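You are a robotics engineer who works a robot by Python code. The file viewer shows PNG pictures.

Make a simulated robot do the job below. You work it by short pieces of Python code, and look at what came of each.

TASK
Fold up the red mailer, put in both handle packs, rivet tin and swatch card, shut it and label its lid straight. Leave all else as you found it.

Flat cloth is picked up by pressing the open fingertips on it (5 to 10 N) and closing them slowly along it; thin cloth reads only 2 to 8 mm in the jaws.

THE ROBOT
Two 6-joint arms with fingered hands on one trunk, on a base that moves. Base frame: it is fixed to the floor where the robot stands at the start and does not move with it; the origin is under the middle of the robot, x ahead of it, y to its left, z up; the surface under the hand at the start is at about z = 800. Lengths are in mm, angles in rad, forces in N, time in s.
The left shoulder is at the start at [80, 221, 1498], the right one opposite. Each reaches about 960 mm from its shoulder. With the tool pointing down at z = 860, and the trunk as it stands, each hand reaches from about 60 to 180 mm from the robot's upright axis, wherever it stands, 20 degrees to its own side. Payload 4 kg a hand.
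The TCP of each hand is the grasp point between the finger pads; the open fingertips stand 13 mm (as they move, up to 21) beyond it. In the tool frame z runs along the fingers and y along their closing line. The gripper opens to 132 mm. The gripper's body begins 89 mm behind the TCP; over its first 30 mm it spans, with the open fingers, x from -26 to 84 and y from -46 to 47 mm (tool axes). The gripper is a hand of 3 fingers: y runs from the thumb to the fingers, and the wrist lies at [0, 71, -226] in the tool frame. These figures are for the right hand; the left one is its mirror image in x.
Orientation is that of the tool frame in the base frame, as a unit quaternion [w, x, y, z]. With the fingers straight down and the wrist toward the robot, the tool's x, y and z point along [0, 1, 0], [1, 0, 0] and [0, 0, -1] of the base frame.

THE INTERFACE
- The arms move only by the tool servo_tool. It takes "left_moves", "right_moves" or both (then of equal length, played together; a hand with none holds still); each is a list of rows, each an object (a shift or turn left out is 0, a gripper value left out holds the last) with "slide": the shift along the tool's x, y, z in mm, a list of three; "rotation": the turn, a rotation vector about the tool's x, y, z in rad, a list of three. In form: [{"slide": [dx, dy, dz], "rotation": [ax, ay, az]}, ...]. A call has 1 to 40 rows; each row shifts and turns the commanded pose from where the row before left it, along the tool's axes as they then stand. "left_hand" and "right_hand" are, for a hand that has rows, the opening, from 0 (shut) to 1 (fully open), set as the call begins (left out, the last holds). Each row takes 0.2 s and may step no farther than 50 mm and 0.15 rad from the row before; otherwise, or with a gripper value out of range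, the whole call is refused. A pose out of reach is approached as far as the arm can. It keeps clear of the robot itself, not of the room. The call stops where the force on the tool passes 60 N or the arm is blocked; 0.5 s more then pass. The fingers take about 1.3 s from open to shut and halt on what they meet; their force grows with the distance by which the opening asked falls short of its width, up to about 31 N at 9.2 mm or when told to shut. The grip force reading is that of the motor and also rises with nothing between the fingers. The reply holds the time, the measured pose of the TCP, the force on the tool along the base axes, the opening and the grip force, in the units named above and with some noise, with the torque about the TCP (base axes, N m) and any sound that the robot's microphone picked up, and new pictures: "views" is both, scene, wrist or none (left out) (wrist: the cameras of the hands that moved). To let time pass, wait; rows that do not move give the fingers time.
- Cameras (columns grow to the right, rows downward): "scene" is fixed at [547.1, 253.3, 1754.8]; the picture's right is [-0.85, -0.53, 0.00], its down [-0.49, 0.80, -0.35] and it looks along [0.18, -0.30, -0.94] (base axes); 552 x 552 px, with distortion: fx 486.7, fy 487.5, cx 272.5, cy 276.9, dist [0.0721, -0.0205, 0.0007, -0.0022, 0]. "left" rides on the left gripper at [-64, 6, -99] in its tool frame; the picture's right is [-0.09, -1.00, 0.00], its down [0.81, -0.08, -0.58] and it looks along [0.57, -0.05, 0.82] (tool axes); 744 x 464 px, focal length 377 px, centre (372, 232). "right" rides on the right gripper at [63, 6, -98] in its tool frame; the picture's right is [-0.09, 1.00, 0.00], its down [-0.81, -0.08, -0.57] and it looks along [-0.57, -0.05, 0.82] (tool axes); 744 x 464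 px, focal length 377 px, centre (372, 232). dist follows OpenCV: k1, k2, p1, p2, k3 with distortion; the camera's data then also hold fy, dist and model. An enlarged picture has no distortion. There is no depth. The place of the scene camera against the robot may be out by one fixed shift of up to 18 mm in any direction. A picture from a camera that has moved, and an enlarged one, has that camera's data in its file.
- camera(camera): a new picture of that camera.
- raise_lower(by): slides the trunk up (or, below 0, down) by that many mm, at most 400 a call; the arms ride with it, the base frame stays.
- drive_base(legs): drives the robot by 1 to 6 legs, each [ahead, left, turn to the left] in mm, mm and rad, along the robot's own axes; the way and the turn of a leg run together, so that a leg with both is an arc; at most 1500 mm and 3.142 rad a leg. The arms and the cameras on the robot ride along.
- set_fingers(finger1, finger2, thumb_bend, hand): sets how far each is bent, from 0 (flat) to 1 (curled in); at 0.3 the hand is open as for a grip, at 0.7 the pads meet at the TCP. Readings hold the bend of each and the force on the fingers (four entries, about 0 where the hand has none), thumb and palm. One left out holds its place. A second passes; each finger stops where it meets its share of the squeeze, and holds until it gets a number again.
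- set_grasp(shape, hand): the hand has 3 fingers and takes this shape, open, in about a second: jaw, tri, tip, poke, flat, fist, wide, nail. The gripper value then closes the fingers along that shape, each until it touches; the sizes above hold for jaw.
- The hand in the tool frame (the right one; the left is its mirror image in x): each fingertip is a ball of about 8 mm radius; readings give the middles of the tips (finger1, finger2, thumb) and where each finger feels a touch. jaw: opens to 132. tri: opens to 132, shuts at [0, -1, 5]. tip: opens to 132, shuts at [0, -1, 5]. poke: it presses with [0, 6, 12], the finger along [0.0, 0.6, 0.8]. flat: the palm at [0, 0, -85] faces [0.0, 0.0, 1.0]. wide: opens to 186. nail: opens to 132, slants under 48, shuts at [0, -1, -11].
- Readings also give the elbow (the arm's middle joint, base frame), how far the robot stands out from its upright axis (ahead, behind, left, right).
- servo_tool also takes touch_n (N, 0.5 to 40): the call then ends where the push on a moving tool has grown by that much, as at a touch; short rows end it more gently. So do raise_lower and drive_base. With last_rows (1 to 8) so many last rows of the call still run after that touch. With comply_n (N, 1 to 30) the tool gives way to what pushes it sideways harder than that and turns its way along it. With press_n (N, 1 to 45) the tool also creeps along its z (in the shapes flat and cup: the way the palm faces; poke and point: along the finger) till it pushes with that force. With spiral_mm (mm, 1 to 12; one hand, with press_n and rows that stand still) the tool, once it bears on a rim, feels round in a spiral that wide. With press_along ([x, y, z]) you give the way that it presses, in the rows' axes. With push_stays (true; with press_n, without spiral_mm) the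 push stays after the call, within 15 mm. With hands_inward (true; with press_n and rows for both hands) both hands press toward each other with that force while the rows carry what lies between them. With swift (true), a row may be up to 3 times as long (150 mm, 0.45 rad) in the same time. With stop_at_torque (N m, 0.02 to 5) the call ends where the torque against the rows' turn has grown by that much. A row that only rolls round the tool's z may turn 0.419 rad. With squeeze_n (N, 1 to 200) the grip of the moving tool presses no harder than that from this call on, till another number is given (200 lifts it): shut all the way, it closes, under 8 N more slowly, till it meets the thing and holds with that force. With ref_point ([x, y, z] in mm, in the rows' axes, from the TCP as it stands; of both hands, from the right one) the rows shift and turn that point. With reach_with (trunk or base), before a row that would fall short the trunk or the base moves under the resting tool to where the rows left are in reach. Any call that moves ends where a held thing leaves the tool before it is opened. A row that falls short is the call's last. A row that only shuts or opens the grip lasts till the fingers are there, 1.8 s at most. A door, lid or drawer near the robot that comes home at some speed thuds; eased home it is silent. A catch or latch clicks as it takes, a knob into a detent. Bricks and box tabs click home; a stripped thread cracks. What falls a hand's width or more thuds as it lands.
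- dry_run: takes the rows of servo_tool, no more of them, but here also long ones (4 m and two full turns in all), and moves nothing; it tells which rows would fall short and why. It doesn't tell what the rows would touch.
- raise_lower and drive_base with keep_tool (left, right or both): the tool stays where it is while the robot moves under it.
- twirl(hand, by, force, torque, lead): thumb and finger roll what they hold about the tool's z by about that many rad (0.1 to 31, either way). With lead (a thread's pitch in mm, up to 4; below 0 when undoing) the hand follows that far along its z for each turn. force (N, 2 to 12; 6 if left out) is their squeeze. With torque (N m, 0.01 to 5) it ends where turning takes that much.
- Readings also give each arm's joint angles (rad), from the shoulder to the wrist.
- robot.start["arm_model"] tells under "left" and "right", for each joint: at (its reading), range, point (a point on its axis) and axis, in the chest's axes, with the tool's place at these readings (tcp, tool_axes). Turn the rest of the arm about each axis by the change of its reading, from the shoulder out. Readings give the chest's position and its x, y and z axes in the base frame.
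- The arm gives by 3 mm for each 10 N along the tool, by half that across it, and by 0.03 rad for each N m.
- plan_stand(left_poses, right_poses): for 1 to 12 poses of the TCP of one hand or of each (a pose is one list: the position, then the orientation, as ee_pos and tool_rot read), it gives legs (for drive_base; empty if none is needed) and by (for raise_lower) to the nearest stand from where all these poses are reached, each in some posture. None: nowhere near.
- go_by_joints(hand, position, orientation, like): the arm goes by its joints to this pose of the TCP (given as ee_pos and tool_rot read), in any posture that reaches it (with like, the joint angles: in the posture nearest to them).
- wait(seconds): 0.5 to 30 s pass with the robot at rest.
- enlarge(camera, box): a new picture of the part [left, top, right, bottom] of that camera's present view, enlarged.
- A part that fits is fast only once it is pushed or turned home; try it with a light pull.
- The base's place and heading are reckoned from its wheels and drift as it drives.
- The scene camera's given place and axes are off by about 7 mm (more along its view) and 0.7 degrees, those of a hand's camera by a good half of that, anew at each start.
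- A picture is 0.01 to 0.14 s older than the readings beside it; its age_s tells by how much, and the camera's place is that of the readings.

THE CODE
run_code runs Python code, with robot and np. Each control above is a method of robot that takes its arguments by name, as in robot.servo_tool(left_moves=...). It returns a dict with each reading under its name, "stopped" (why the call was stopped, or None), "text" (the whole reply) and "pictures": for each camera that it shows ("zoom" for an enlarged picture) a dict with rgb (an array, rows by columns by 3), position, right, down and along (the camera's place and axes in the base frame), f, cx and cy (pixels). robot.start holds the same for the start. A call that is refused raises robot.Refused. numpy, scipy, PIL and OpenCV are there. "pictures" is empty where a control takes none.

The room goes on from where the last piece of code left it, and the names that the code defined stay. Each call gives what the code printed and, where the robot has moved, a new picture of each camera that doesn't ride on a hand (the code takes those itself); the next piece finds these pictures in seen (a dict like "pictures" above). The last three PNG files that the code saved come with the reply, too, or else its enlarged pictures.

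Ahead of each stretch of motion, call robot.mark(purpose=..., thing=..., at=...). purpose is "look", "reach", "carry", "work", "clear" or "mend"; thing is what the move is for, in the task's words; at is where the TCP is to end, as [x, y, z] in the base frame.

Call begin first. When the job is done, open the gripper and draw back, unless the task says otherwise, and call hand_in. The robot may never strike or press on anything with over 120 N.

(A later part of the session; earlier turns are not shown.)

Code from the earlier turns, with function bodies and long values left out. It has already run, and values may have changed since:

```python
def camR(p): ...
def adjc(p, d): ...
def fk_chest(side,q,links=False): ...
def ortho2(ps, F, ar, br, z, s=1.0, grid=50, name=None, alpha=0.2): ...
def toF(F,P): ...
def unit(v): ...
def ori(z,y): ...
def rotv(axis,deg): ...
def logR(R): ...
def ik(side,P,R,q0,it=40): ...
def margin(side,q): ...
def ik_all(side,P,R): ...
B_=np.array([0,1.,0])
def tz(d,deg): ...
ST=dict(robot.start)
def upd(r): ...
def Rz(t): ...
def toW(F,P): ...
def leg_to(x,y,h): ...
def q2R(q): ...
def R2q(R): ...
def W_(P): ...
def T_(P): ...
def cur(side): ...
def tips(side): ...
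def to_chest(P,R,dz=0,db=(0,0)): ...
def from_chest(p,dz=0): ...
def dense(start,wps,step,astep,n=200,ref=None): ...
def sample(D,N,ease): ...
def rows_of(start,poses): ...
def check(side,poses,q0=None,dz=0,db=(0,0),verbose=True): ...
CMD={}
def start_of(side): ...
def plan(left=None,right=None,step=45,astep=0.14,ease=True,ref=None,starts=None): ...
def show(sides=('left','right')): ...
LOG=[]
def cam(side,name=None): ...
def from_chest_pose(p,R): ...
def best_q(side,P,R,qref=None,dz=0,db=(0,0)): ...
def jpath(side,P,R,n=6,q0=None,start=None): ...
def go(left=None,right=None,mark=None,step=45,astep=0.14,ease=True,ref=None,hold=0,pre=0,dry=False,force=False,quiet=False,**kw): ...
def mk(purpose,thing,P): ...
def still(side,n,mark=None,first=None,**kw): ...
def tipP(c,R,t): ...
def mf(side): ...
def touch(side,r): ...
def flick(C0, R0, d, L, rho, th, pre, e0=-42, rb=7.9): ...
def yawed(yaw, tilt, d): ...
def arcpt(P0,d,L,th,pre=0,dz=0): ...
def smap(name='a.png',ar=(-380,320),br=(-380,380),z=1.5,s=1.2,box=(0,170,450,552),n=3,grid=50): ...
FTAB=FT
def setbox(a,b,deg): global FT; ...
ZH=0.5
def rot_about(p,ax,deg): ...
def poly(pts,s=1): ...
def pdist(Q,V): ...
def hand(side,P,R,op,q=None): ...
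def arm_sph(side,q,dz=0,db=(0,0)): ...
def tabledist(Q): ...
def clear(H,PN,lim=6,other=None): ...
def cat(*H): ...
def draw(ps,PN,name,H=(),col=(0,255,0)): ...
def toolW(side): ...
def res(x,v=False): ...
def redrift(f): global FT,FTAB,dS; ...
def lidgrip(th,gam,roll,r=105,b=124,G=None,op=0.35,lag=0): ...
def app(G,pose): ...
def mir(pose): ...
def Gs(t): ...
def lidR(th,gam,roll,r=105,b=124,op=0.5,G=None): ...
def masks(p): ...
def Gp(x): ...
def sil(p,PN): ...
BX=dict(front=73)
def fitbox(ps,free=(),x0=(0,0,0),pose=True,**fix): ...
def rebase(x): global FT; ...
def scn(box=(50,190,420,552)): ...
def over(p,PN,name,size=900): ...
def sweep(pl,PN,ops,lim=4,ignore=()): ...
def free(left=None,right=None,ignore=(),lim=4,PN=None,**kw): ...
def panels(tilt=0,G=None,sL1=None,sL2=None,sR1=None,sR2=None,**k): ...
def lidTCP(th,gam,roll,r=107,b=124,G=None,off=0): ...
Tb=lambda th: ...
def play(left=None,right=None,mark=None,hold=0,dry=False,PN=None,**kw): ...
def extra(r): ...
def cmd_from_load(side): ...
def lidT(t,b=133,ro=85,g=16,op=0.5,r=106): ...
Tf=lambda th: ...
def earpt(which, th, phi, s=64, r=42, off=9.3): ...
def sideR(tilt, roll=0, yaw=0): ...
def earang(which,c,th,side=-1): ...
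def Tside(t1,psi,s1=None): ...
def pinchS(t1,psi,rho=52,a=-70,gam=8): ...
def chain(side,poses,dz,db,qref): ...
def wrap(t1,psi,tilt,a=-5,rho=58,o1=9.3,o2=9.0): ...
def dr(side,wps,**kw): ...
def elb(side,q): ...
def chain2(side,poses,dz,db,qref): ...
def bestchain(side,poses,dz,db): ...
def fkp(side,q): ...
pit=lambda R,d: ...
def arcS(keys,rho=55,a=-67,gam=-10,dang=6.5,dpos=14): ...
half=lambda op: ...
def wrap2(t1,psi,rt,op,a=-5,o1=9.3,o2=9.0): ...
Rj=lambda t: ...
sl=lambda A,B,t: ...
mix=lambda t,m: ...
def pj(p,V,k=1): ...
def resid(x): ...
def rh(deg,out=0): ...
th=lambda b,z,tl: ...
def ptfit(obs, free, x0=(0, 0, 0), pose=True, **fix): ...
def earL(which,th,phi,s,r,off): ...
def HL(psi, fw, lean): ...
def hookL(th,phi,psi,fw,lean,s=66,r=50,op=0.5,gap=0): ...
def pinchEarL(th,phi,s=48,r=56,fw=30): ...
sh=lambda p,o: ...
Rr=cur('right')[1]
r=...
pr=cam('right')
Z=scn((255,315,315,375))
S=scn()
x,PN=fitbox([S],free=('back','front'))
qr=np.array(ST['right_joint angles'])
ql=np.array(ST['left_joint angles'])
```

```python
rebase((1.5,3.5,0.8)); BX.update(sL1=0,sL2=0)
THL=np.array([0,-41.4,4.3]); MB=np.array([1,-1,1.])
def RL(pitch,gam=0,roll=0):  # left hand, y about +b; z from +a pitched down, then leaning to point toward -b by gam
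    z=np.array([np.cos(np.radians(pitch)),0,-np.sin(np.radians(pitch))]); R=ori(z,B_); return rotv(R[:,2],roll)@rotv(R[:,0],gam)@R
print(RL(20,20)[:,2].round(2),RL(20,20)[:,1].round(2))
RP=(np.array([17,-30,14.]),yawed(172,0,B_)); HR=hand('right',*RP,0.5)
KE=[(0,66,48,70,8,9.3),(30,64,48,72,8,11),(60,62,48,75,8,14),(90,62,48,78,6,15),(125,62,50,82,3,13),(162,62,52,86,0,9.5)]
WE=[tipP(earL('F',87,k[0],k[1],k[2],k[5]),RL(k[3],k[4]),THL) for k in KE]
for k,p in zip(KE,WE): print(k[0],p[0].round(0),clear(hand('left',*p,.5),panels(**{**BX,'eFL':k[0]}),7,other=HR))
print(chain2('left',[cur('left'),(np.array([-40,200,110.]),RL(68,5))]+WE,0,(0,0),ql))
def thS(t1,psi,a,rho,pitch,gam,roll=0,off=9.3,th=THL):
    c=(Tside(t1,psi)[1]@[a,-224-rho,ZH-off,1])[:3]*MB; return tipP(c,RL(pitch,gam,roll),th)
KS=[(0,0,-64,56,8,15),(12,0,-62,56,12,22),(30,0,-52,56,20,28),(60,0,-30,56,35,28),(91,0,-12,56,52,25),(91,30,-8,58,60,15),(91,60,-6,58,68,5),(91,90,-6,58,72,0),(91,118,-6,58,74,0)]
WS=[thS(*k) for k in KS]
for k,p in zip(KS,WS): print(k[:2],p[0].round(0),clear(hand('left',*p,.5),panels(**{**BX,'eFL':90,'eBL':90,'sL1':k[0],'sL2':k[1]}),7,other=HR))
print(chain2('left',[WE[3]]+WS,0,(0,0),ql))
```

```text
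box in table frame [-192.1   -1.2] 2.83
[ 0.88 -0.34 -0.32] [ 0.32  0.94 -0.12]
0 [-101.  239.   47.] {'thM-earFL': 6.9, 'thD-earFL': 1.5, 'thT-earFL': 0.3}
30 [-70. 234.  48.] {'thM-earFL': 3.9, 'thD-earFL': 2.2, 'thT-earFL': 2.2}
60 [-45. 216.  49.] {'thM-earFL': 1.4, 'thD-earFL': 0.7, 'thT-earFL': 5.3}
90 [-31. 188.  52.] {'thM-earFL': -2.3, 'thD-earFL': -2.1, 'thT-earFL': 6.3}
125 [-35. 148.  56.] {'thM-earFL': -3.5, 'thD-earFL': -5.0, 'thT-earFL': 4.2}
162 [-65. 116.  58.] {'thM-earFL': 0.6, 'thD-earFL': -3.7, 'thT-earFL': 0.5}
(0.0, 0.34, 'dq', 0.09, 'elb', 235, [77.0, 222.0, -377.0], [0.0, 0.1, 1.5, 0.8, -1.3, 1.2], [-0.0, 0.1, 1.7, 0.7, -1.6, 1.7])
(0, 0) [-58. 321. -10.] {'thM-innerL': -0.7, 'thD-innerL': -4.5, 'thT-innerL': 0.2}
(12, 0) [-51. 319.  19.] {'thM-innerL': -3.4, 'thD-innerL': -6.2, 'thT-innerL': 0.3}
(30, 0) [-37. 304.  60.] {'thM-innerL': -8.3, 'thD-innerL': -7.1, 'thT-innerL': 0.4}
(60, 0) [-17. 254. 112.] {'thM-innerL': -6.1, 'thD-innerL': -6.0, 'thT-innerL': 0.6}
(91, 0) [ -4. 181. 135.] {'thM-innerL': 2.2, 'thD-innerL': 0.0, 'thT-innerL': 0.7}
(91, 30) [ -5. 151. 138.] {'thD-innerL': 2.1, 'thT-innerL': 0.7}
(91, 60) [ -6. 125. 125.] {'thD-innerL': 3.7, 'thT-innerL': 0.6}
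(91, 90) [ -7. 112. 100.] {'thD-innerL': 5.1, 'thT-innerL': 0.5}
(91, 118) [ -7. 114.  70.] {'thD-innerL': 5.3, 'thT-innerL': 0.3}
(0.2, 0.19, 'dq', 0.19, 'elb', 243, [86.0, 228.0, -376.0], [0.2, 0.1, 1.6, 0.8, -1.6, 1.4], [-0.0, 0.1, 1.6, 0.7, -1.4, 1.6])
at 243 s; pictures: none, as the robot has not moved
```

```python
OPW=0.33; THL=np.array([0,-half(OPW)-0.4,4.6])
def touchoff(fn,PN,key,op=OPW,side='left',pre='th'):
    off=9.3
    for _ in range(5):
        c=clear(hand(side,*fn(off),op),{key:PN[key]},40); m=min(v for k,v in c.items() if k.startswith(pre) and k.endswith(key)); off-=m*(1 if abs(m)>0.3 else 0)
    return off
def thS(t1,psi,a,rho,pitch,gam,extra=0):
    PN=panels(**{**BX,'sL1':t1,'sL2':psi}); f=lambda off: tipP((Tside(t1,psi)[1]@[a,-224-rho,ZH-off,1])[:3]*MB,RL(pitch,gam),THL)
    off=9.3
    for o in np.arange(30,9,-0.5):
        c=clear(hand('left',*f(o),OPW),{'innerL':PN['innerL']},3)
        if min([v for k,v in c.items() if k.endswith('innerL')]+[9])<0.3: off=o; break
    return f(off+extra)
def thE(phi,s,r,pitch,gam,extra=0):
    PN=panels(**{**BX,'eFL':phi}); f=lambda off: tipP(earL('F',BX['front'],phi,s,r,off),RL(pitch,gam),THL); off=9.3
    for o in np.arange(36,9,-0.5):
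        c=clear(hand('left',*f(o),OPW),{'earFL':PN['earFL']},3)
        if min([v for k,v in c.items() if k.endswith('earFL')]+[9])<0.3: off=o; break
    return f(off+extra)
KE=[(0,66,50,72,12),(30,62,50,74,16),(60,58,52,76,18),(90,56,52,78,16),(125,56,54,84,10),(162,56,54,89,4)]
WE=[thE(*k) for k in KE]
for k,p in zip(KE,WE): print(k[0],p[0].round(0),(p[0]+p[1]@THL).round(0),clear(hand('left',*p,OPW),panels(**{**BX,'eFL':k[0]}),7,other=HR))
print(chain2('left',[cur('left'),(np.array([-40,200,110.]),RL(68,5))]+WE,0,(0,0),ql))
KS=[(0,0,-60,56,6,15),(12,0,-58,56,10,24),(30,0,-48,56,16,32),(60,0,-28,56,32,32),(91,0,-12,56,50,28),(91,30,-8,54,60,18),(91,60,-6,48,68,8),(91,90,-6,40,72,0),(91,120,-6,42,74,-3),(90,140,-6,54,75,-4),(90,151,-6,66,75,-4)]
WS=[thS(*k) for k in KS]
for k,p in zip(KS,WS): print(k[:2],p[0].round(0),'th',(p[0]+p[1]@THL).round(0),'f',(p[0]+p[1]@(THL*MB)).round(0),clear(hand('left',*p,OPW),panels(**{**BX,'eFL':90,'eBL':90,'sL1':k[0],'sL2':k[1]}),7,other=HR))
print(chain2('left',[WE[3]]+WS,0,(0,0),ql))
```

```text
0 [-101.  227.   48.] [-102.  197.   50.] {'thM-earFL': 6.3, 'thD-earFL': 1.2, 'thT-earFL': 0.2}
30 [-69. 219.  48.] [-70. 189.  52.] {'thM-earFL': 2.3, 'thD-earFL': 0.2, 'thT-earFL': 0.5}
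60 [-48. 201.  50.] [-49. 171.  55.] {'thM-earFL': 2.7, 'thD-earFL': -0.1, 'thT-earFL': 4.2}
90 [-36. 178.  52.] [-37. 148.  55.] {'thM-earFL': 2.2, 'thD-earFL': 0.2}
125 [-37. 144.  57.] [-37. 114.  57.] {'thM-earFL': 2.2, 'thD-earFL': -0.2}
162 [-63. 112.  58.] [-63.  82.  56.] {'thM-earFL': 3.3, 'thD-earFL': -0.0, 'thT-earFL': 4.0}
(0.0, 0.29, 'dq', 0.13, 'elb', 239, [84.0, 225.0, -376.0], [0.0, 0.1, 1.5, 0.8, -1.3, 1.2], [-0.0, 0.1, 1.6, 0.8, -1.6, 1.7])
(0, 0) [-57. 310. -13.] th [-60. 280. -13.] f [-45. 338. -15.] {'thM-innerL': 0.2, 'thD-innerL': 0.3, 'thT-innerL': 4.4}
(12, 0) [-50. 309.  14.] th [-58. 280.  15.] f [-34. 335.  11.] {'thM-innerL': -0.2, 'thD-innerL': 0.7}
(30, 0) [-37. 297.  54.] th [-48. 270.  57.] f [-18. 320.  49.] {'thM-innerL': -0.1, 'thD-innerL': 1.9}
(60, 0) [-18. 250. 111.] th [-28. 222. 118.] f [ -1. 273. 101.] {'thM-innerL': 0.1, 'thD-innerL': 0.4}
(91, 0) [ -6. 172. 138.] th [-12. 144. 146.] f [  6. 197. 124.] {'thM-innerL': 1.8, 'thD-innerL': -0.1, 'thT-innerL': 2.7}
(91, 30) [ -6. 142. 136.] th [ -8. 112. 140.] f [  1. 169. 124.] {'thD-innerL': 1.4, 'thT-innerL': 0.4}
(91, 60) [ -6. 123. 120.] th [ -6.  92. 120.] f [ -3. 152. 112.] {'thD-innerL': 3.1, 'thT-innerL': 0.3}
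(91, 90) [ -7. 118. 100.] th [-6. 88. 96.] f [ -6. 148.  96.] {'thD-innerL': 4.6, 'thT-innerL': 0.1}
(91, 120) [ -8. 106.  96.] th [-6. 76. 90.] f [ -7. 136.  93.] {'f1T-outerL': 4.7, 'f2D-outerL': 3.4, 'f2T-outerL': -1.8, 'f1T-spineL': 3.7, 'f2D-spineL': 3.2, 'f2T-spineL': -2.1, 'f1T-innerL': 3.8, 'f2D-innerL': 4.2, 'f2T-innerL': -0.5, 'body~wrist': 24.1}
(90, 140) [ -8. 100.  69.] th [-6. 71. 63.] f [ -7. 130.  67.] {'f1D-earFL': 4.1, 'f1T-earFL': 4.1, 'f2D-earFL': -7.9, 'f2T-earFL': -8.0, 'f1D-earBL': -0.6, 'f1T-earBL': -4.6, 'f1M-outerL': 5.6, 'f1D-outerL': -9.6, 'f1T-outerL': -4.0, 'f2M-outerL': 0.2, 'f2D-outerL': -9.6, 'f2T-outerL': -4.0, 'f1M-spineL': 5.6, 'f1D-spineL': -7.5, 'f1T-spineL': 4.6, 'f2M-spineL': 0.2, 'f2D-spineL': -5.7, 'f1D-innerL': -1.5, 'f1T-innerL': 1.7, 'f2M-innerL': 3.7, 'f2D-innerL': 1.0, 'f2T-innerL': 5.7, 'body~wrist': 29.8}
(90, 151) [ -8. 117.  38.] th [-6. 88. 31.] f [ -7. 147.  35.] {'f2T-earFL': 7.0, 'f1D-outerL': 5.3, 'f1T-outerL': 3.0, 'f2D-outerL': 5.3, 'f2T-outerL': 3.0, 'thD-innerL': 4.9, 'thT-innerL': 0.0}
(0.2, 0.14, 'dq', 0.19, 'elb', 252, [95.0, 234.0, -376.0], [0.2, 0.1, 1.5, 1.0, -1.7, 1.4], [-0.1, 0.1, 1.5, 0.6, -1.4, 1.6])
at 243 s; pictures: none, as the robot has not moved
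```

```python
def thS(t1,psi,a,rho,pitch,gam,extra=0):
    PN=panels(**{**BX,'sL1':t1,'sL2':psi}); f=lambda off: tipP((Tside(t1,psi)[1]@[a,-224-rho,ZH-off,1])[:3]*MB,RL(pitch,gam),THL)
    off=9.3
    for o in np.arange(24,9,-0.5):
        c=clear(hand('left',*f(o),OPW),{'innerL':PN['innerL']},3)
        if min([v for k,v in c.items() if k.endswith('innerL') and k.startswith('th')]+[9])<0.3: off=o; break
    return f(off+extra)
KS=[(0,0,-60,56,6,15),(12,0,-58,56,10,24),(30,0,-48,56,16,32),(60,0,-28,56,32,32),(91,0,-12,56,50,28),(91,30,-8,54,60,18),(91,60,-6,46,68,8),(91,90,-6,37,72,2),(91,120,-6,38,74,0),(90,138,-6,49,75,-2),(90,150,-6,67,75,-4)]
WS=[thS(*k) for k in KS]
RP=(np.array([17,-36,14.]),yawed(172,0,B_)); HR=hand('right',*RP,0.5)
for k,p in list(zip(KS,WS))[5:]: print(k[:2],p[0].round(0),'th',(p[0]+p[1]@THL).round(0),'f',(p[0]+p[1]@(THL*MB)).round(0),clear(hand('left',*p,OPW),panels(**{**BX,'eFL':90,'eBL':90,'sL1':k[0],'sL2':k[1]}),7,other=HR))
cmd_from_load('right'); CMD.pop('left',None)
Pl,Rl=cur('left'); Pr,Rr=cur('right')
E0=thE(0,66,50,72,12,extra=13)
LU=[(Pl-Rl[:,2]*22+[0,0,2],Rl),(Pl+np.array([-30,12,46]),sl(Rl,E0[1],0.2))]
LT=[(np.array([-75,205,112.]),sl(Rl,E0[1],0.7)),(E0[0]+np.array([-2,2,42]),E0[1]),E0]
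RU=[(Pr+np.array([0,-6,35]),Rr),(Pr+np.array([2,-2,78]),yawed(98,3,B_))]
RT=[(np.array([8,-70,118.]),yawed(130,2,B_)),(np.array([15,-40,80.]),yawed(165,0,B_)),(RP[0]+[0,0,6],RP[1])]
pl=plan(left=LU,right=RU,step=30); print(sweep(pl,panels(**BX),{'left':OPW,'right':0.35},6))
pl=plan(left=LT,right=RT,starts={'left':LU[-1],'right':RU[-1]}); print(len(pl['left'][1]),sweep(pl,panels(**BX),{'left':OPW,'right':0.5},9))
pl=go(left=LU+LT+WE,right=RU+RT,dry=True)
```

```text
(91, 30) [ -6. 142. 136.] th [ -8. 112. 140.] f [  1. 169. 124.] {'thD-innerL': 1.4, 'thT-innerL': 0.4}
(91, 60) [ -6. 124. 119.] th [ -6.  94. 119.] f [ -3. 153. 111.] {'thD-innerL': 3.1, 'thT-innerL': 0.3}
(91, 90) [ -7. 121.  99.] th [-6. 91. 96.] f [ -5. 151.  94.] {'thD-innerL': 4.7, 'thT-innerL': 0.1}
(91, 120) [ -7. 120.  79.] th [-6. 90. 74.] f [ -6. 150.  74.] {'f1T-outerL': 6.5, 'f2T-outerL': 6.4, 'thD-innerL': 5.5, 'thT-innerL': 0.1}
(90, 138) [ -7. 118.  60.] th [-6. 89. 55.] f [ -7. 148.  57.] {'f1D-outerL': 6.3, 'f1T-outerL': 3.8, 'f2D-outerL': 6.3, 'f2T-outerL': 3.8, 'thD-innerL': 5.3, 'thT-innerL': 0.1}
(90, 150) [ -8. 116.  37.] th [-6. 87. 31.] f [ -7. 146.  35.] {'f2T-earFL': 5.6, 'f1T-earBL': 5.7, 'f1D-outerL': 3.9, 'f1T-outerL': 1.6, 'f2D-outerL': 3.9, 'f2T-outerL': 1.6, 'thD-innerL': 4.9, 'thT-innerL': 0.0}
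{}
11 {'r:f1T-base': (6.4, 11), 'r:f2T-base': (6.4, 11), 'r:thT-base': (6.4, 11)}
 left: n=13 ik err 0.0 margin 0.22 jump 0.16 q_end [-0.01  0.14  0.    1.6   0.76 -1.63  1.72]
 right: n=13 ik err 0.0 margin 0.16 jump 0.15 q_end [-0.43  0.35  0.    1.21 -0.39 -0.97 -2.5 ]
DRY ['every row is in reach']
at 243 s; pictures: scene
```

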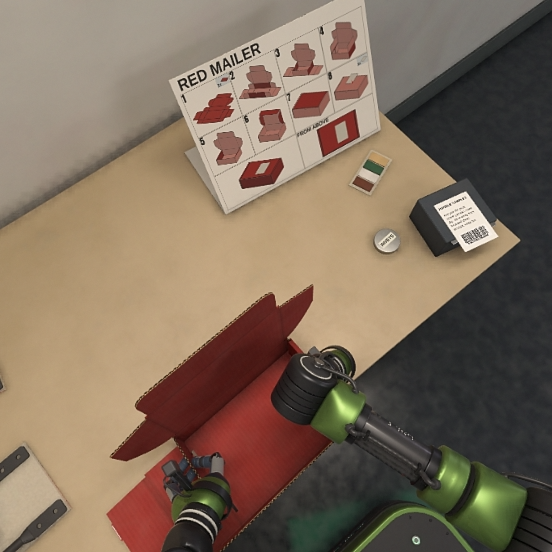

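```python
go(left=LU,right=RU,step=30,pre=2,ease=False,left_hand=OPW,right_hand=0.35,mark=('clear','red mailer (right wall and left back ear)'),quiet=True)
CMD.clear()
free(left=LT,right=RT,right_hand=0.5,lim=5,ignore=('base',),mark=('reach','red mailer (left front ear; base)','left'))
r=still('right',3,mark=('work','red mailer (hold the base down)'),press_n=25,push_stays=True)
S=scn(); x,PN=fitbox([S],free=('back','front','eBL')); over(S,PN,'s.png')
pl_=cam('left'); draw(pl_,panels(**BX),'l.png')
pr=cam('right'); draw(pr,panels(**BX),'r.png')
```

```text
left err [-0.6 -0.4  1.4] [ 0.2 -0.1 -0.1]
  right err [-0.6 -0.5 -0.9] [-0.2  0.3  0. ]
left: P[-114.9  226.8   49. ] z[ 0.3  -0.21 -0.93] y[ 0.07  0.98 -0.19] F[ 0.2 -0.   0.3] w42.8 gf0.1 ff[0.0, 0.1, 0.1, 0.0, 0.1, 0.0] tips[[-100.5, 254.9, 42.1], [-122.1, 254.1, 34.6], [-115.6, 195.8, 51.2]]
right: P[ 16.4 -36.5  19.1] z[-0.01 -0.   -1.  ] y[-0.99  0.14  0.  ] F[ 0.   0.3 -0.6] w64.7 gf0.0 ff[0.1, 0.0, 0.0, 0.0, 0.0, 0.0] tips[[-25.3, -43.4, 14.3], [-21.3, -19.1, 14.9], [58.1, -42.2, 15.0]]
right: P[ 18.1 -36.6  16.6] z[-0. -0. -1.] y[-0.99  0.13  0.  ] F[-4.3 -3.1 22.7] w65.4 gf0.1 ff[6.5, 6.7, 0.0, 0.0, 9.5, 0.0] tips[[-25.7, -42.3, 11.5], [-22.2, -18.5, 11.2], [57.8, -41.7, 13.4]]
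fit [ 2.75  0.   -0.08] {'back': 87.0, 'front': 87.4, 'eBL': 94.1} 3837
at 251 s; pictures: scene, s.png, l.png, r.png
```

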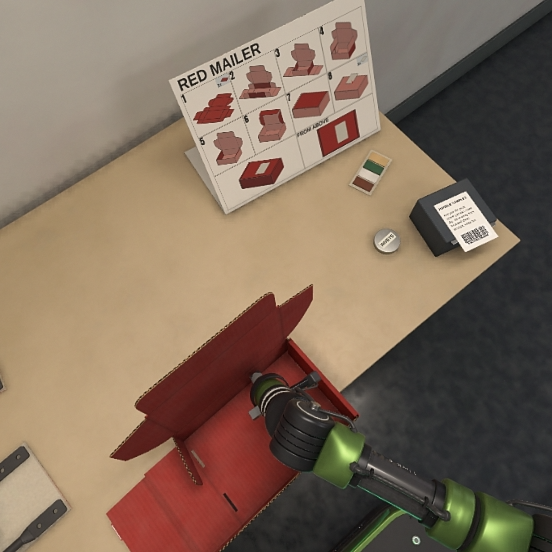

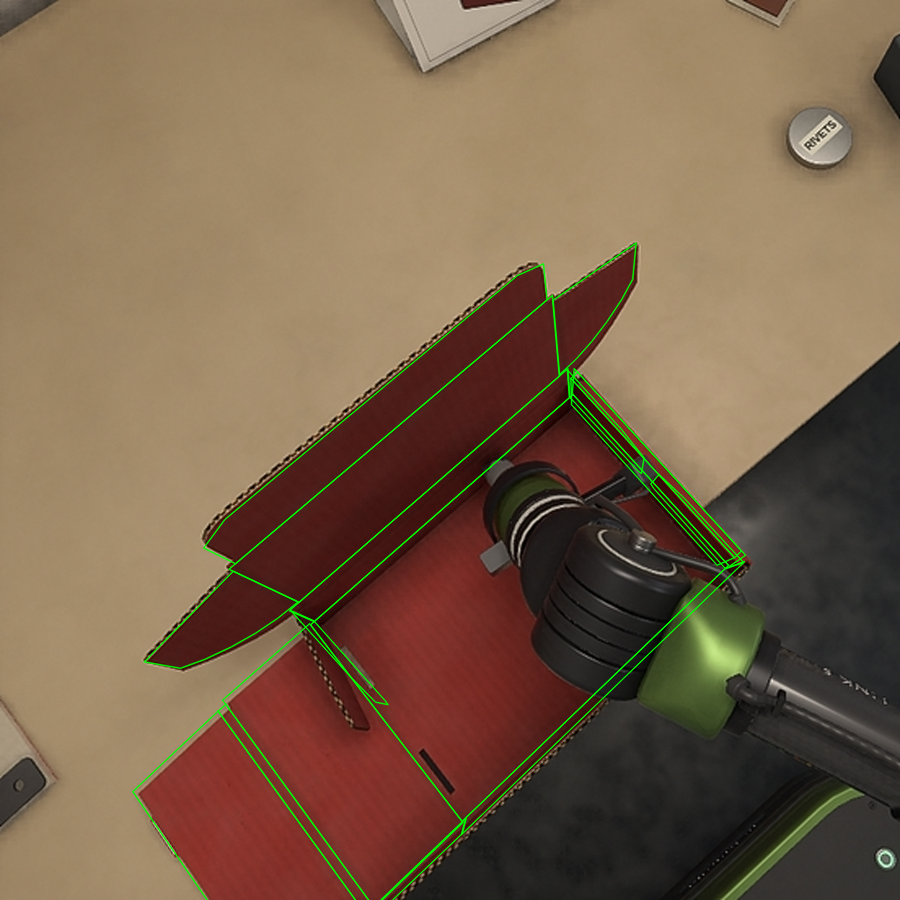

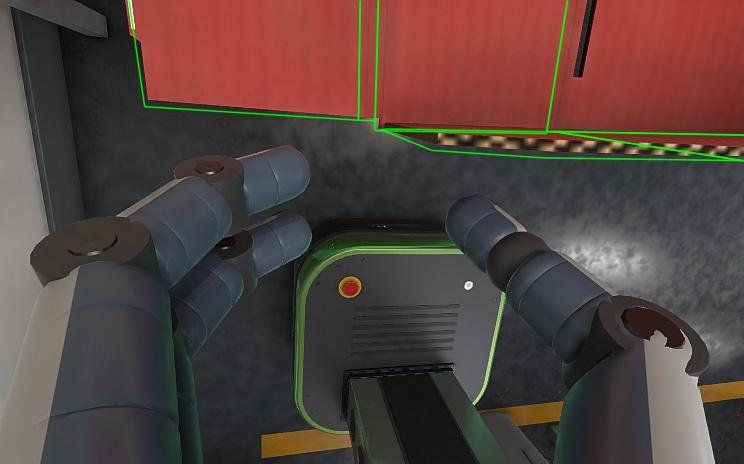

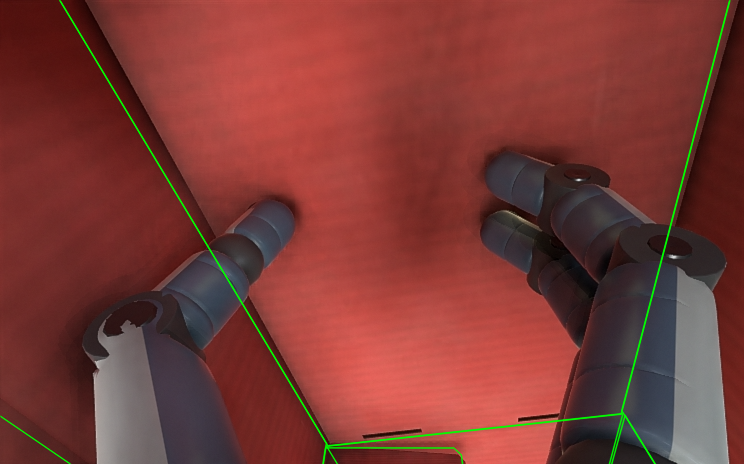

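```python
BX.update(front=88.5,eBL=76)
KE=[(0,66,50,72,12),(30,62,50,74,16),(60,58,52,76,18),(90,56,52,78,16),(125,56,54,84,10),(161,56,54,89,4)]
WE=[thE(*k) for k in KE]
r=go(left=WE,step=22,astep=0.12,mark=('work','red mailer (left front ear)')); print(touch('left',r)); show(['right'])
S=scn((50,220,382,552)); over(S,panels(**{**BX,'eFL':161}),'s.png')
pl_=cam('left'); draw(pl_,panels(**{**BX,'eFL':161}),'l.png')
```

```text
left err [-1.7 -0.2  0.9] [ 0.1 -0.   0.1]
left: P[-62.2 112.4  58.7] z[ 0.02 -0.07 -1.  ] y[ 0.    1.   -0.07] F[1.  1.2 1.3] w43.3 gf0.0 ff[0.0, 0.0, 0.1, 0.1, 0.6, 0.0] tips[[-50.6, 141.8, 51.9], [-73.5, 141.0, 50.9], [-62.0, 81.3, 56.7]]
[None, None, ([-72.5, 71.1, 75.2], [-10.4, -10.3, 18.5])]
right: P[ 17.6 -36.5  16.4] z[-0. -0. -1.] y[-0.99  0.13  0.  ] F[-7.9 -3.2 24.5] w66.9 gf0.0 ff[3.6, 11.4, 0.0, 0.0, 9.2, 0.0] tips[[-24.6, -42.5, 11.7], [-21.9, -18.5, 11.4], [58.9, -41.9, 11.9]]
at 255 s; pictures: scene, s.png, l.png
```

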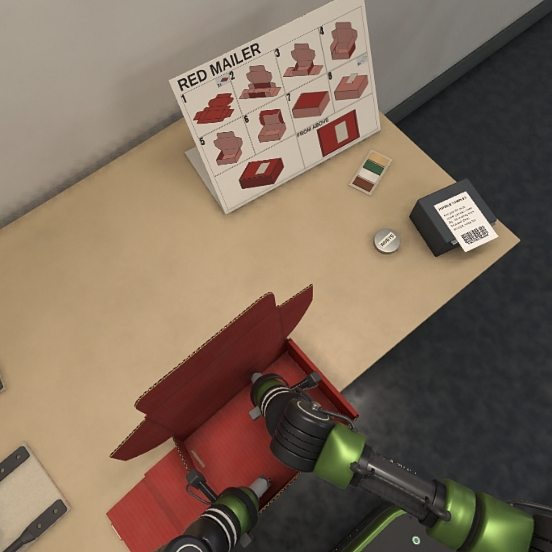

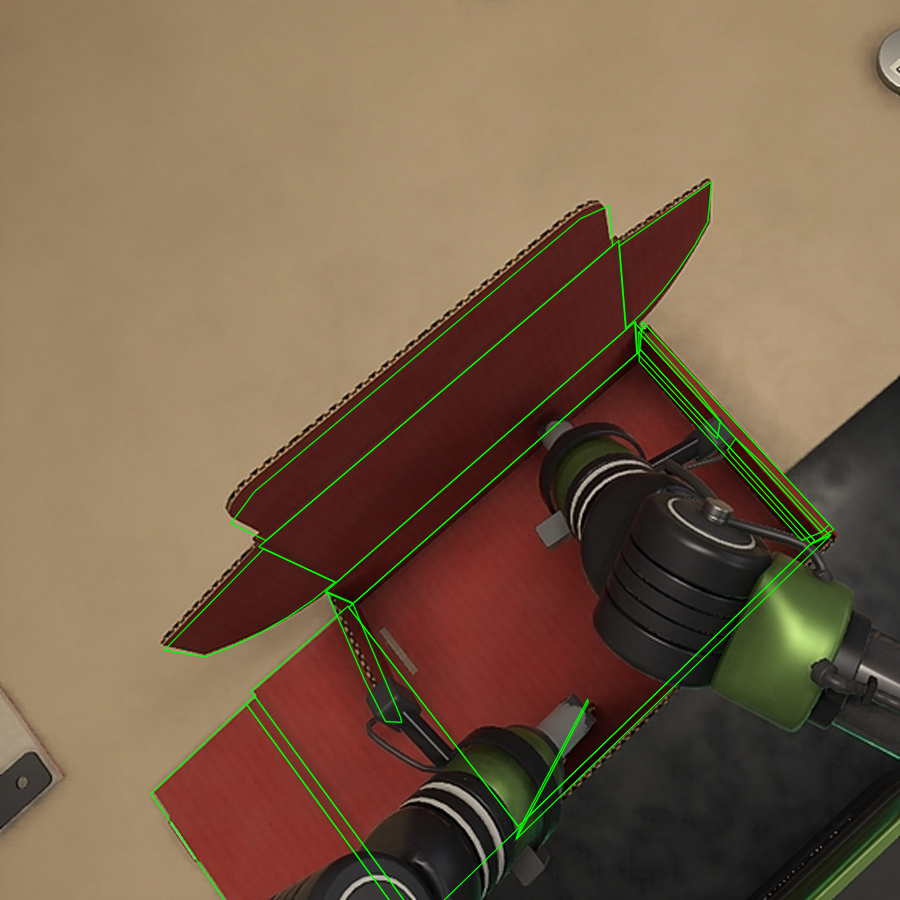

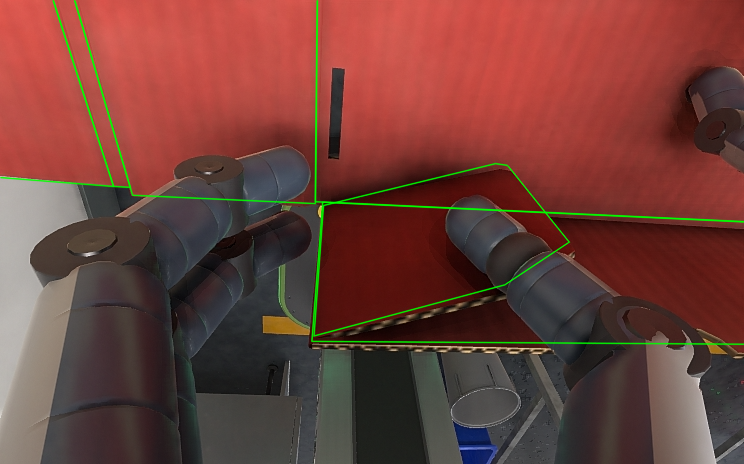

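```python
BX.update(eFL=84)
KS=[(0,0,-58,56,15,15),(12,0,-56,56,15,24),(30,0,-46,56,18,32),(60,0,-28,56,32,32),(91,0,-12,56,50,28),(91,30,-8,54,60,18),(91,60,-6,46,68,8),(91,90,-6,37,72,2),(91,120,-6,38,74,0),(90,138,-6,49,75,-2),(90,150,-6,67,75,-4)]
WS=[thS(*k) for k in KS]
tp=lambda c,p,g: tipP(c,RL(p,g),THL)
S0=thS(*KS[0],extra=6); print((S0[0]+S0[1]@THL).round(0))
EB=[WE[4],WE[3],thE(62,58,54,72,18)]
LT=[tp((-78,225,52),55,16),tp((-104,268,22),34,15),tp((-104,279,-21),22,15),S0]
pl=plan(left=LT,starts={'left':EB[-1]}); c=sweep(pl,panels(**BX),{'left':OPW},9); print(len(pl['left'][1]),c)
pl=go(left=EB+LT+WS[:6],dry=True); w,mm,qs=check('left',pl['left'][1],verbose=False); print([round(float(q[1]),2) for q in qs])
```

```text
[-58. 280. -24.]
9 {'l:thM-innerL': (5.8, 9), 'l:thD-innerL': (8.3, 9)}
 left: n=20 ik err 0.2 margin 0.15 jump 0.29 q_end [ 0.18  0.06  0.    1.76  1.06 -1.54  1.28]
DRY ['every row is in reach']
[0.17, 0.15, 0.11, 0.03, -0.05, -0.11, -0.14, -0.15, -0.12, -0.05, 0.08, 0.12, 0.16, 0.13, 0.08, 0.06, 0.05, 0.05, 0.05, 0.06]
at 255 s; pictures: scene
```

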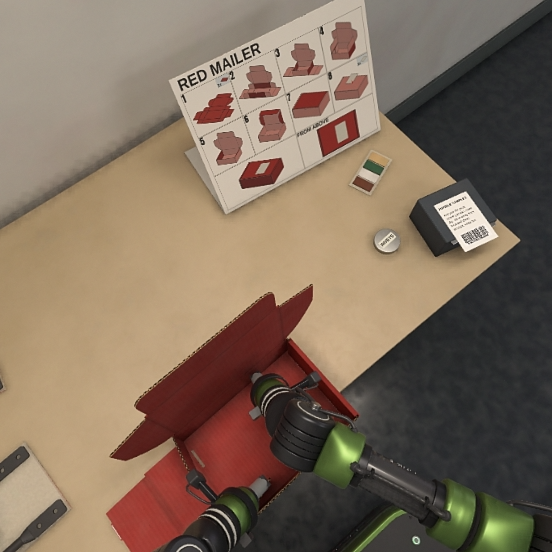

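```python
go(left=EB,step=22,astep=0.12,mark=('clear','red mailer (left front ear)'),quiet=True)
r=free(left=LT,step=32,astep=0.12,lim=4,mark=('reach','red mailer (left side wall)')); show(['right'])
S=scn((50,220,382,552)); over(S,panels(**BX),'s.png')
pl_=cam('left'); draw(pl_,panels(**BX),'l.png')
```

```text
left err [-1.6 -0.5 -0.6] [ 0.2  0.1 -0.1]
left: P[-56.4 309.5 -25.9] z[ 0.93 -0.26 -0.25] y[ 0.25  0.97 -0.06] F[ 0.1 -1.   0.1] w43.4 gf0.1 ff[0.0, 0.0, 0.1, 0.0, 0.0, 0.1] tips[[-41.3, 337.0, -18.0], [-46.9, 336.2, -40.2], [-60.3, 278.7, -24.8]]
right: P[ 18.4 -37.2  15.5] z[-0.01  0.   -1.  ] y[-0.99  0.13  0.01] F[-4.  -3.9 24.5] w65.0 gf0.1 ff[7.6, 10.1, 0.0, 0.1, 7.4, 0.1] tips[[-23.0, -43.4, 10.8], [-20.5, -20.1, 10.8], [59.8, -42.9, 11.4]]
at 259 s; pictures: scene, s.png, l.png
```

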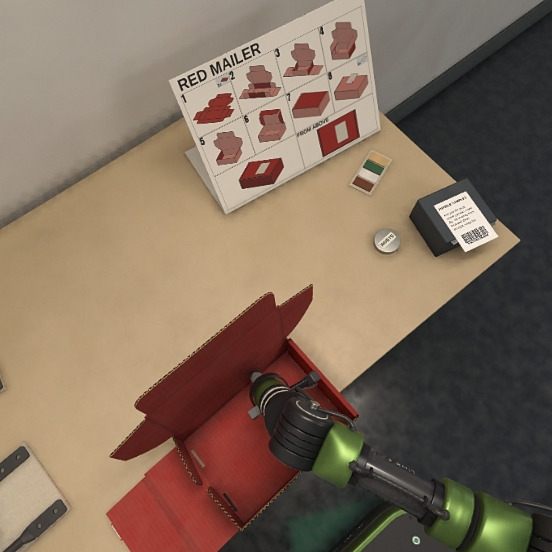

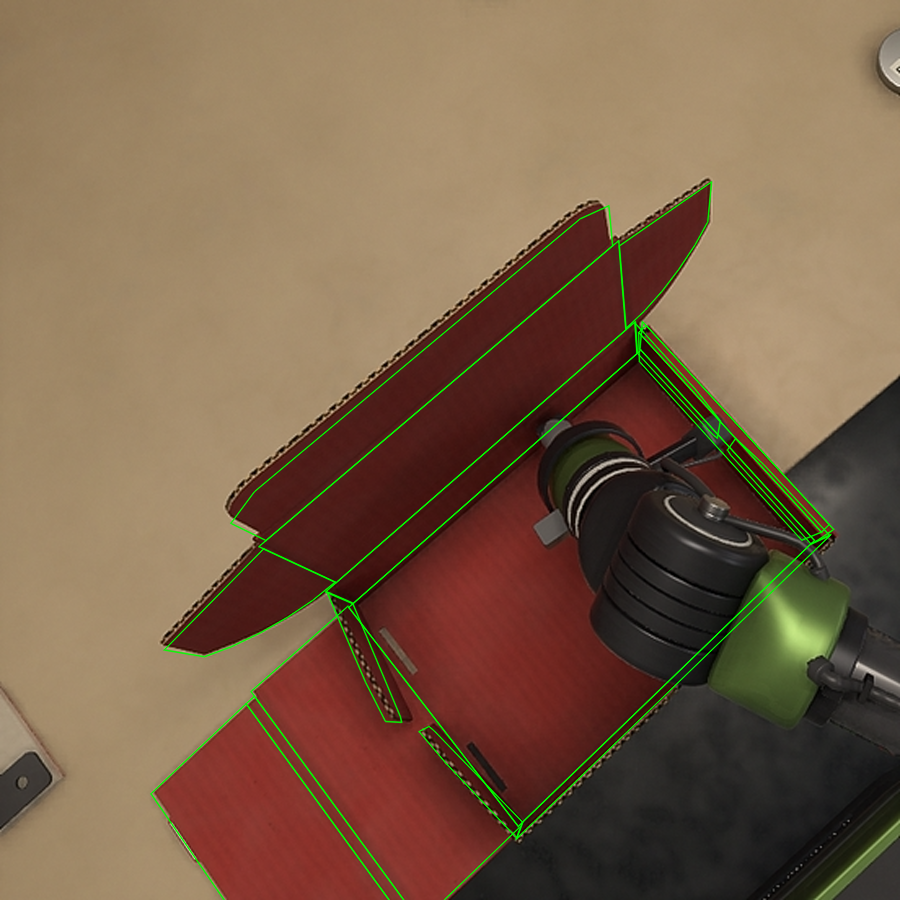

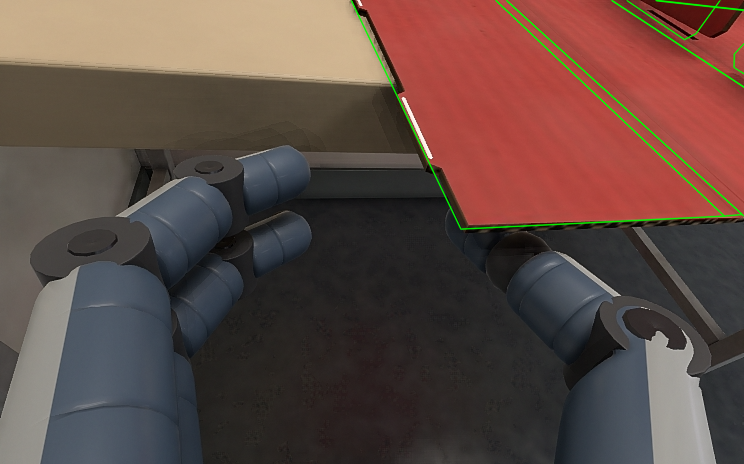

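```python
r=go(left=WS[:6],step=22,astep=0.1,mark=('work','red mailer (left side wall)')); print(touch('left',r)); show(['right'])
BX.update(sL1=91,sL2=30,eBL=90,eFL=90)
S=scn((50,220,382,552)); over(S,panels(**BX),'s.png')
pl_=cam('left'); draw(pl_,panels(**BX),'l.png')
pr=cam('right'); draw(pr,panels(**BX),'r.png')
```

```text
left err [-2.4  0.4  1. ] [ 0.5 -0.1 -0.1]
left: P[ -7.9 142.  137.1] z[ 0.48 -0.3  -0.83] y[ 0.16  0.95 -0.26] F[-0.   4.   1.1] w42.4 gf0.1 ff[0.0, 0.0, 0.0, 0.0, 3.2, 0.0] tips[[9.1, 168.8, 131.0], [-10.6, 168.1, 119.2], [-10.6, 115.0, 142.0]]
[None, None, ([-11.0, 108.9, 131.1], [-0.4, -6.1, -10.9])]
right: P[ 18.6 -37.1  15.6] z[-0. -0. -1.] y[-0.99  0.13  0.  ] F[-3.6 -3.8 24.8] w65.7 gf0.0 ff[8.0, 8.2, 0.0, 0.1, 8.7, 0.1] tips[[-22.8, -43.4, 10.7], [-20.3, -20.1, 10.6], [60.0, -42.8, 11.7]]
at 263 s; pictures: scene, s.png, l.png, r.png
```

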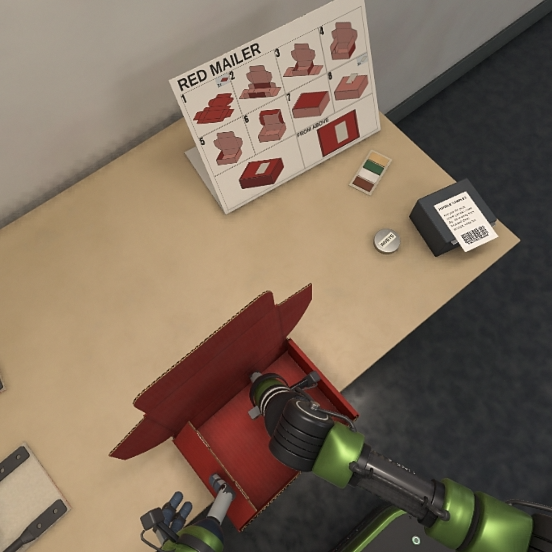

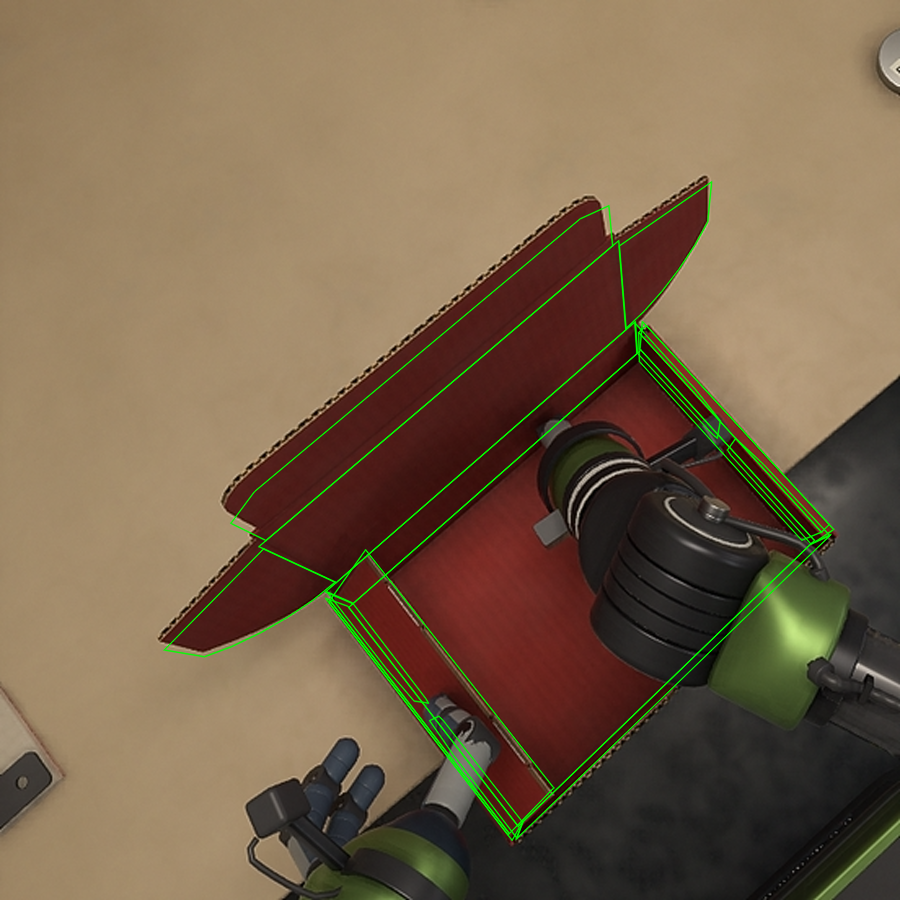

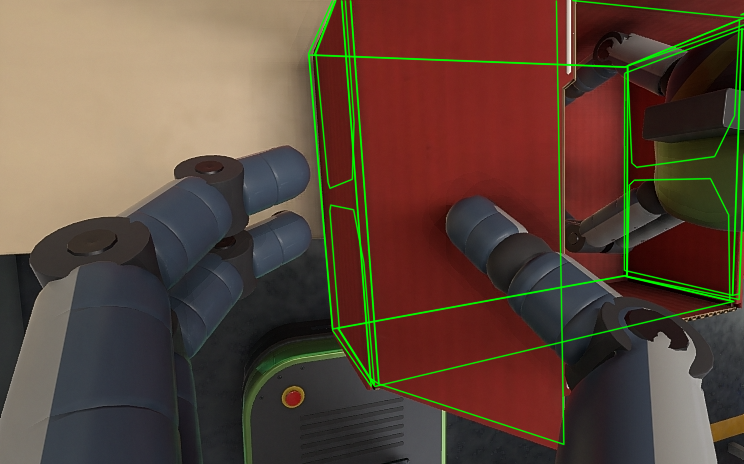

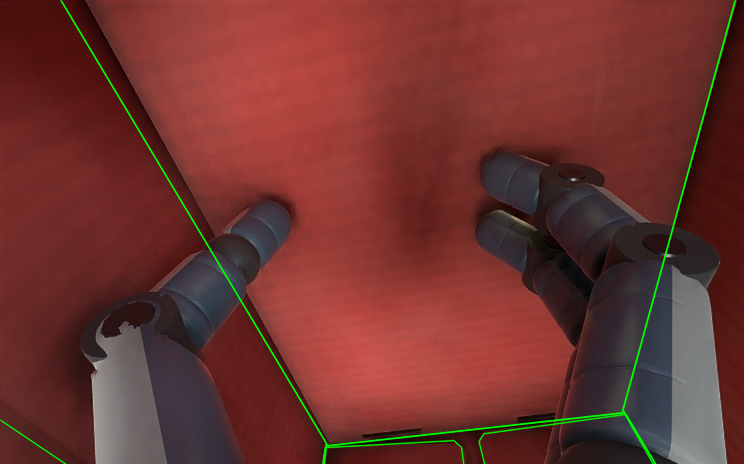

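```python
r=go(left=WS[6:],step=10,astep=0.08,touch_n=13,mark=('work','red mailer (left inner wall)')); print(touch('left',r)); show(['right'])
BX.update(sL1=90,sL2=150)
S=scn((50,220,382,552)); over(S,panels(**BX),'s.png')
pl_=cam('left'); draw(pl_,panels(**BX),'l.png')
pr=cam('right'); draw(pr,{},'r.png')
```

```text
left err [-1.9 -0.5  0.3] [-0.1 -0.  -0.2]
left: P[ -9.6 115.5  37.8] z[ 0.26  0.07 -0.96] y[-0.01  1.    0.07] F[ 0.3 -1.6  2.2] w43.0 gf0.1 ff[0.1, 0.1, 0.1, 0.0, 2.3, 0.0] tips[[2.4, 145.5, 37.9], [-19.6, 144.9, 31.4], [-8.1, 85.2, 31.1]]
[None, None, ([-8.4, 91.7, 27.1], [-0.4, 6.5, -4.0])]
right: P[ 18.8 -37.   15.6] z[-0.01 -0.   -1.  ] y[-0.99  0.13  0.01] F[-4.  -3.7 24.1] w65.9 gf0.1 ff[7.9, 9.0, 0.0, 0.0, 7.9, 0.0] tips[[-22.6, -43.3, 10.8], [-20.1, -20.0, 10.8], [60.2, -42.8, 11.6]]
at 268 s; pictures: scene, s.png, l.png, r.png
```

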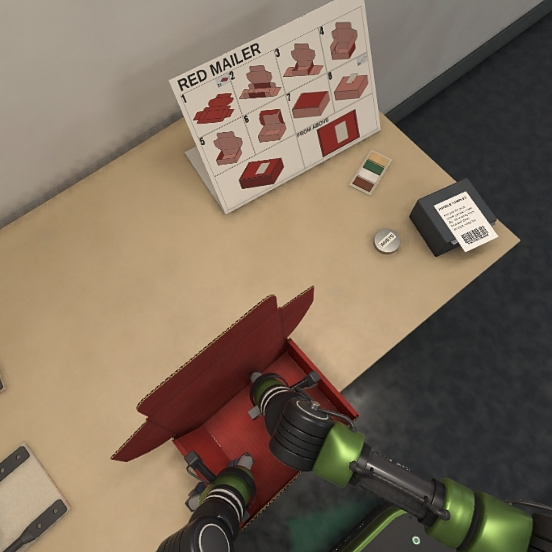

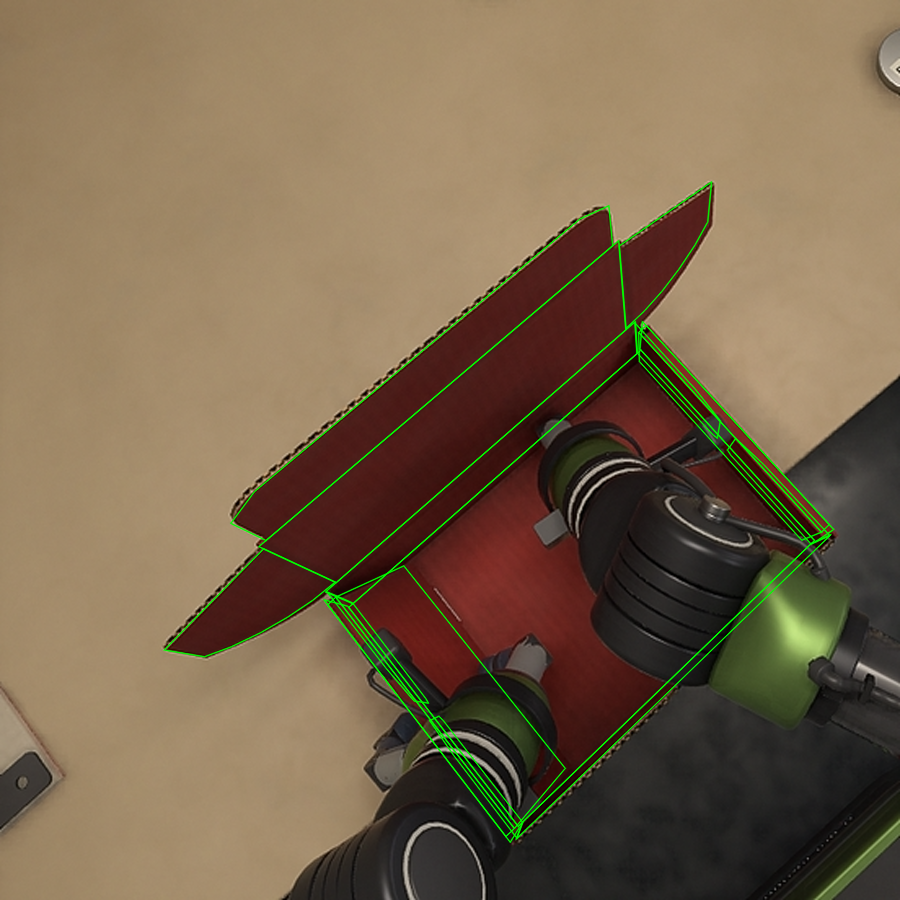

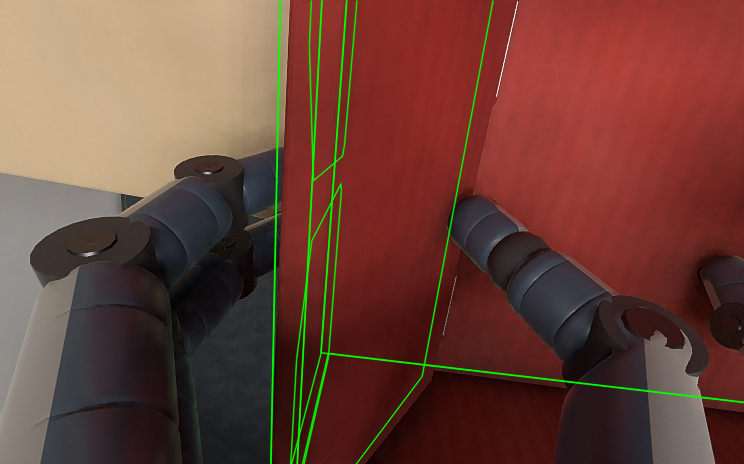

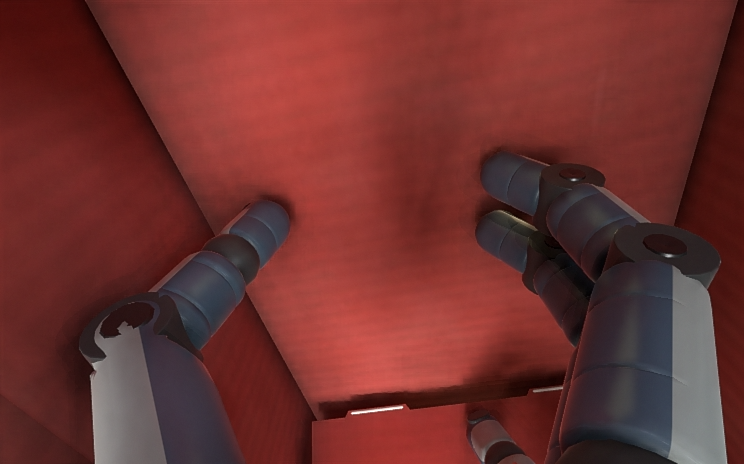

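```python
P0,R0=start_of('left')
tg=(np.array([-8,130.5,38.5]),RL(75,11))
r=go(left=[tg],step=1.4,astep=0.03,ease=False,hold=4,left_hand=0.0,mark=('work','red mailer (left inner wall)')); print(touch('left',r),r['left_bend']); show(['right'])
pl_=cam('left'); draw(pl_,{},'l.png')
pr=cam('right'); draw(pr,{},'r.png')
```

```text
left err [ 0.2  0.4 -2.8] [ 0.4 -0.   0.4]
left: P[ -7.8 130.9  35.7] z[ 0.26 -0.18 -0.95] y[ 0.04  0.98 -0.18] F[ 1.5  3.7 -2.9] w17.4 gf31.3 ff[11.3, 12.0, 0.0, 0.1, 19.6, 0.1] tips[[4.8, 138.9, 34.7], [-18.3, 138.8, 28.6], [-8.5, 118.8, 37.7]]
[([4.7, 135.0, 34.2], [-0.1, -4.0, -0.5]), ([-18.2, 134.6, 27.6], [0.1, -4.3, -1.0]), ([-8.1, 123.8, 37.7], [0.4, 5.0, -0.0])] [0.7, 0.7, 0.65]
right: P[ 18.7 -36.6  16.5] z[-0.01 -0.   -1.  ] y[-0.99  0.13  0.01] F[-2.7 -4.1 24.8] w67.2 gf0.0 ff[4.9, 12.1, 0.1, 0.0, 7.9, 0.0] tips[[-24.5, -42.5, 11.5], [-20.3, -19.6, 11.7], [61.5, -41.7, 11.8]]
at 272 s; pictures: scene, l.png, r.png
```

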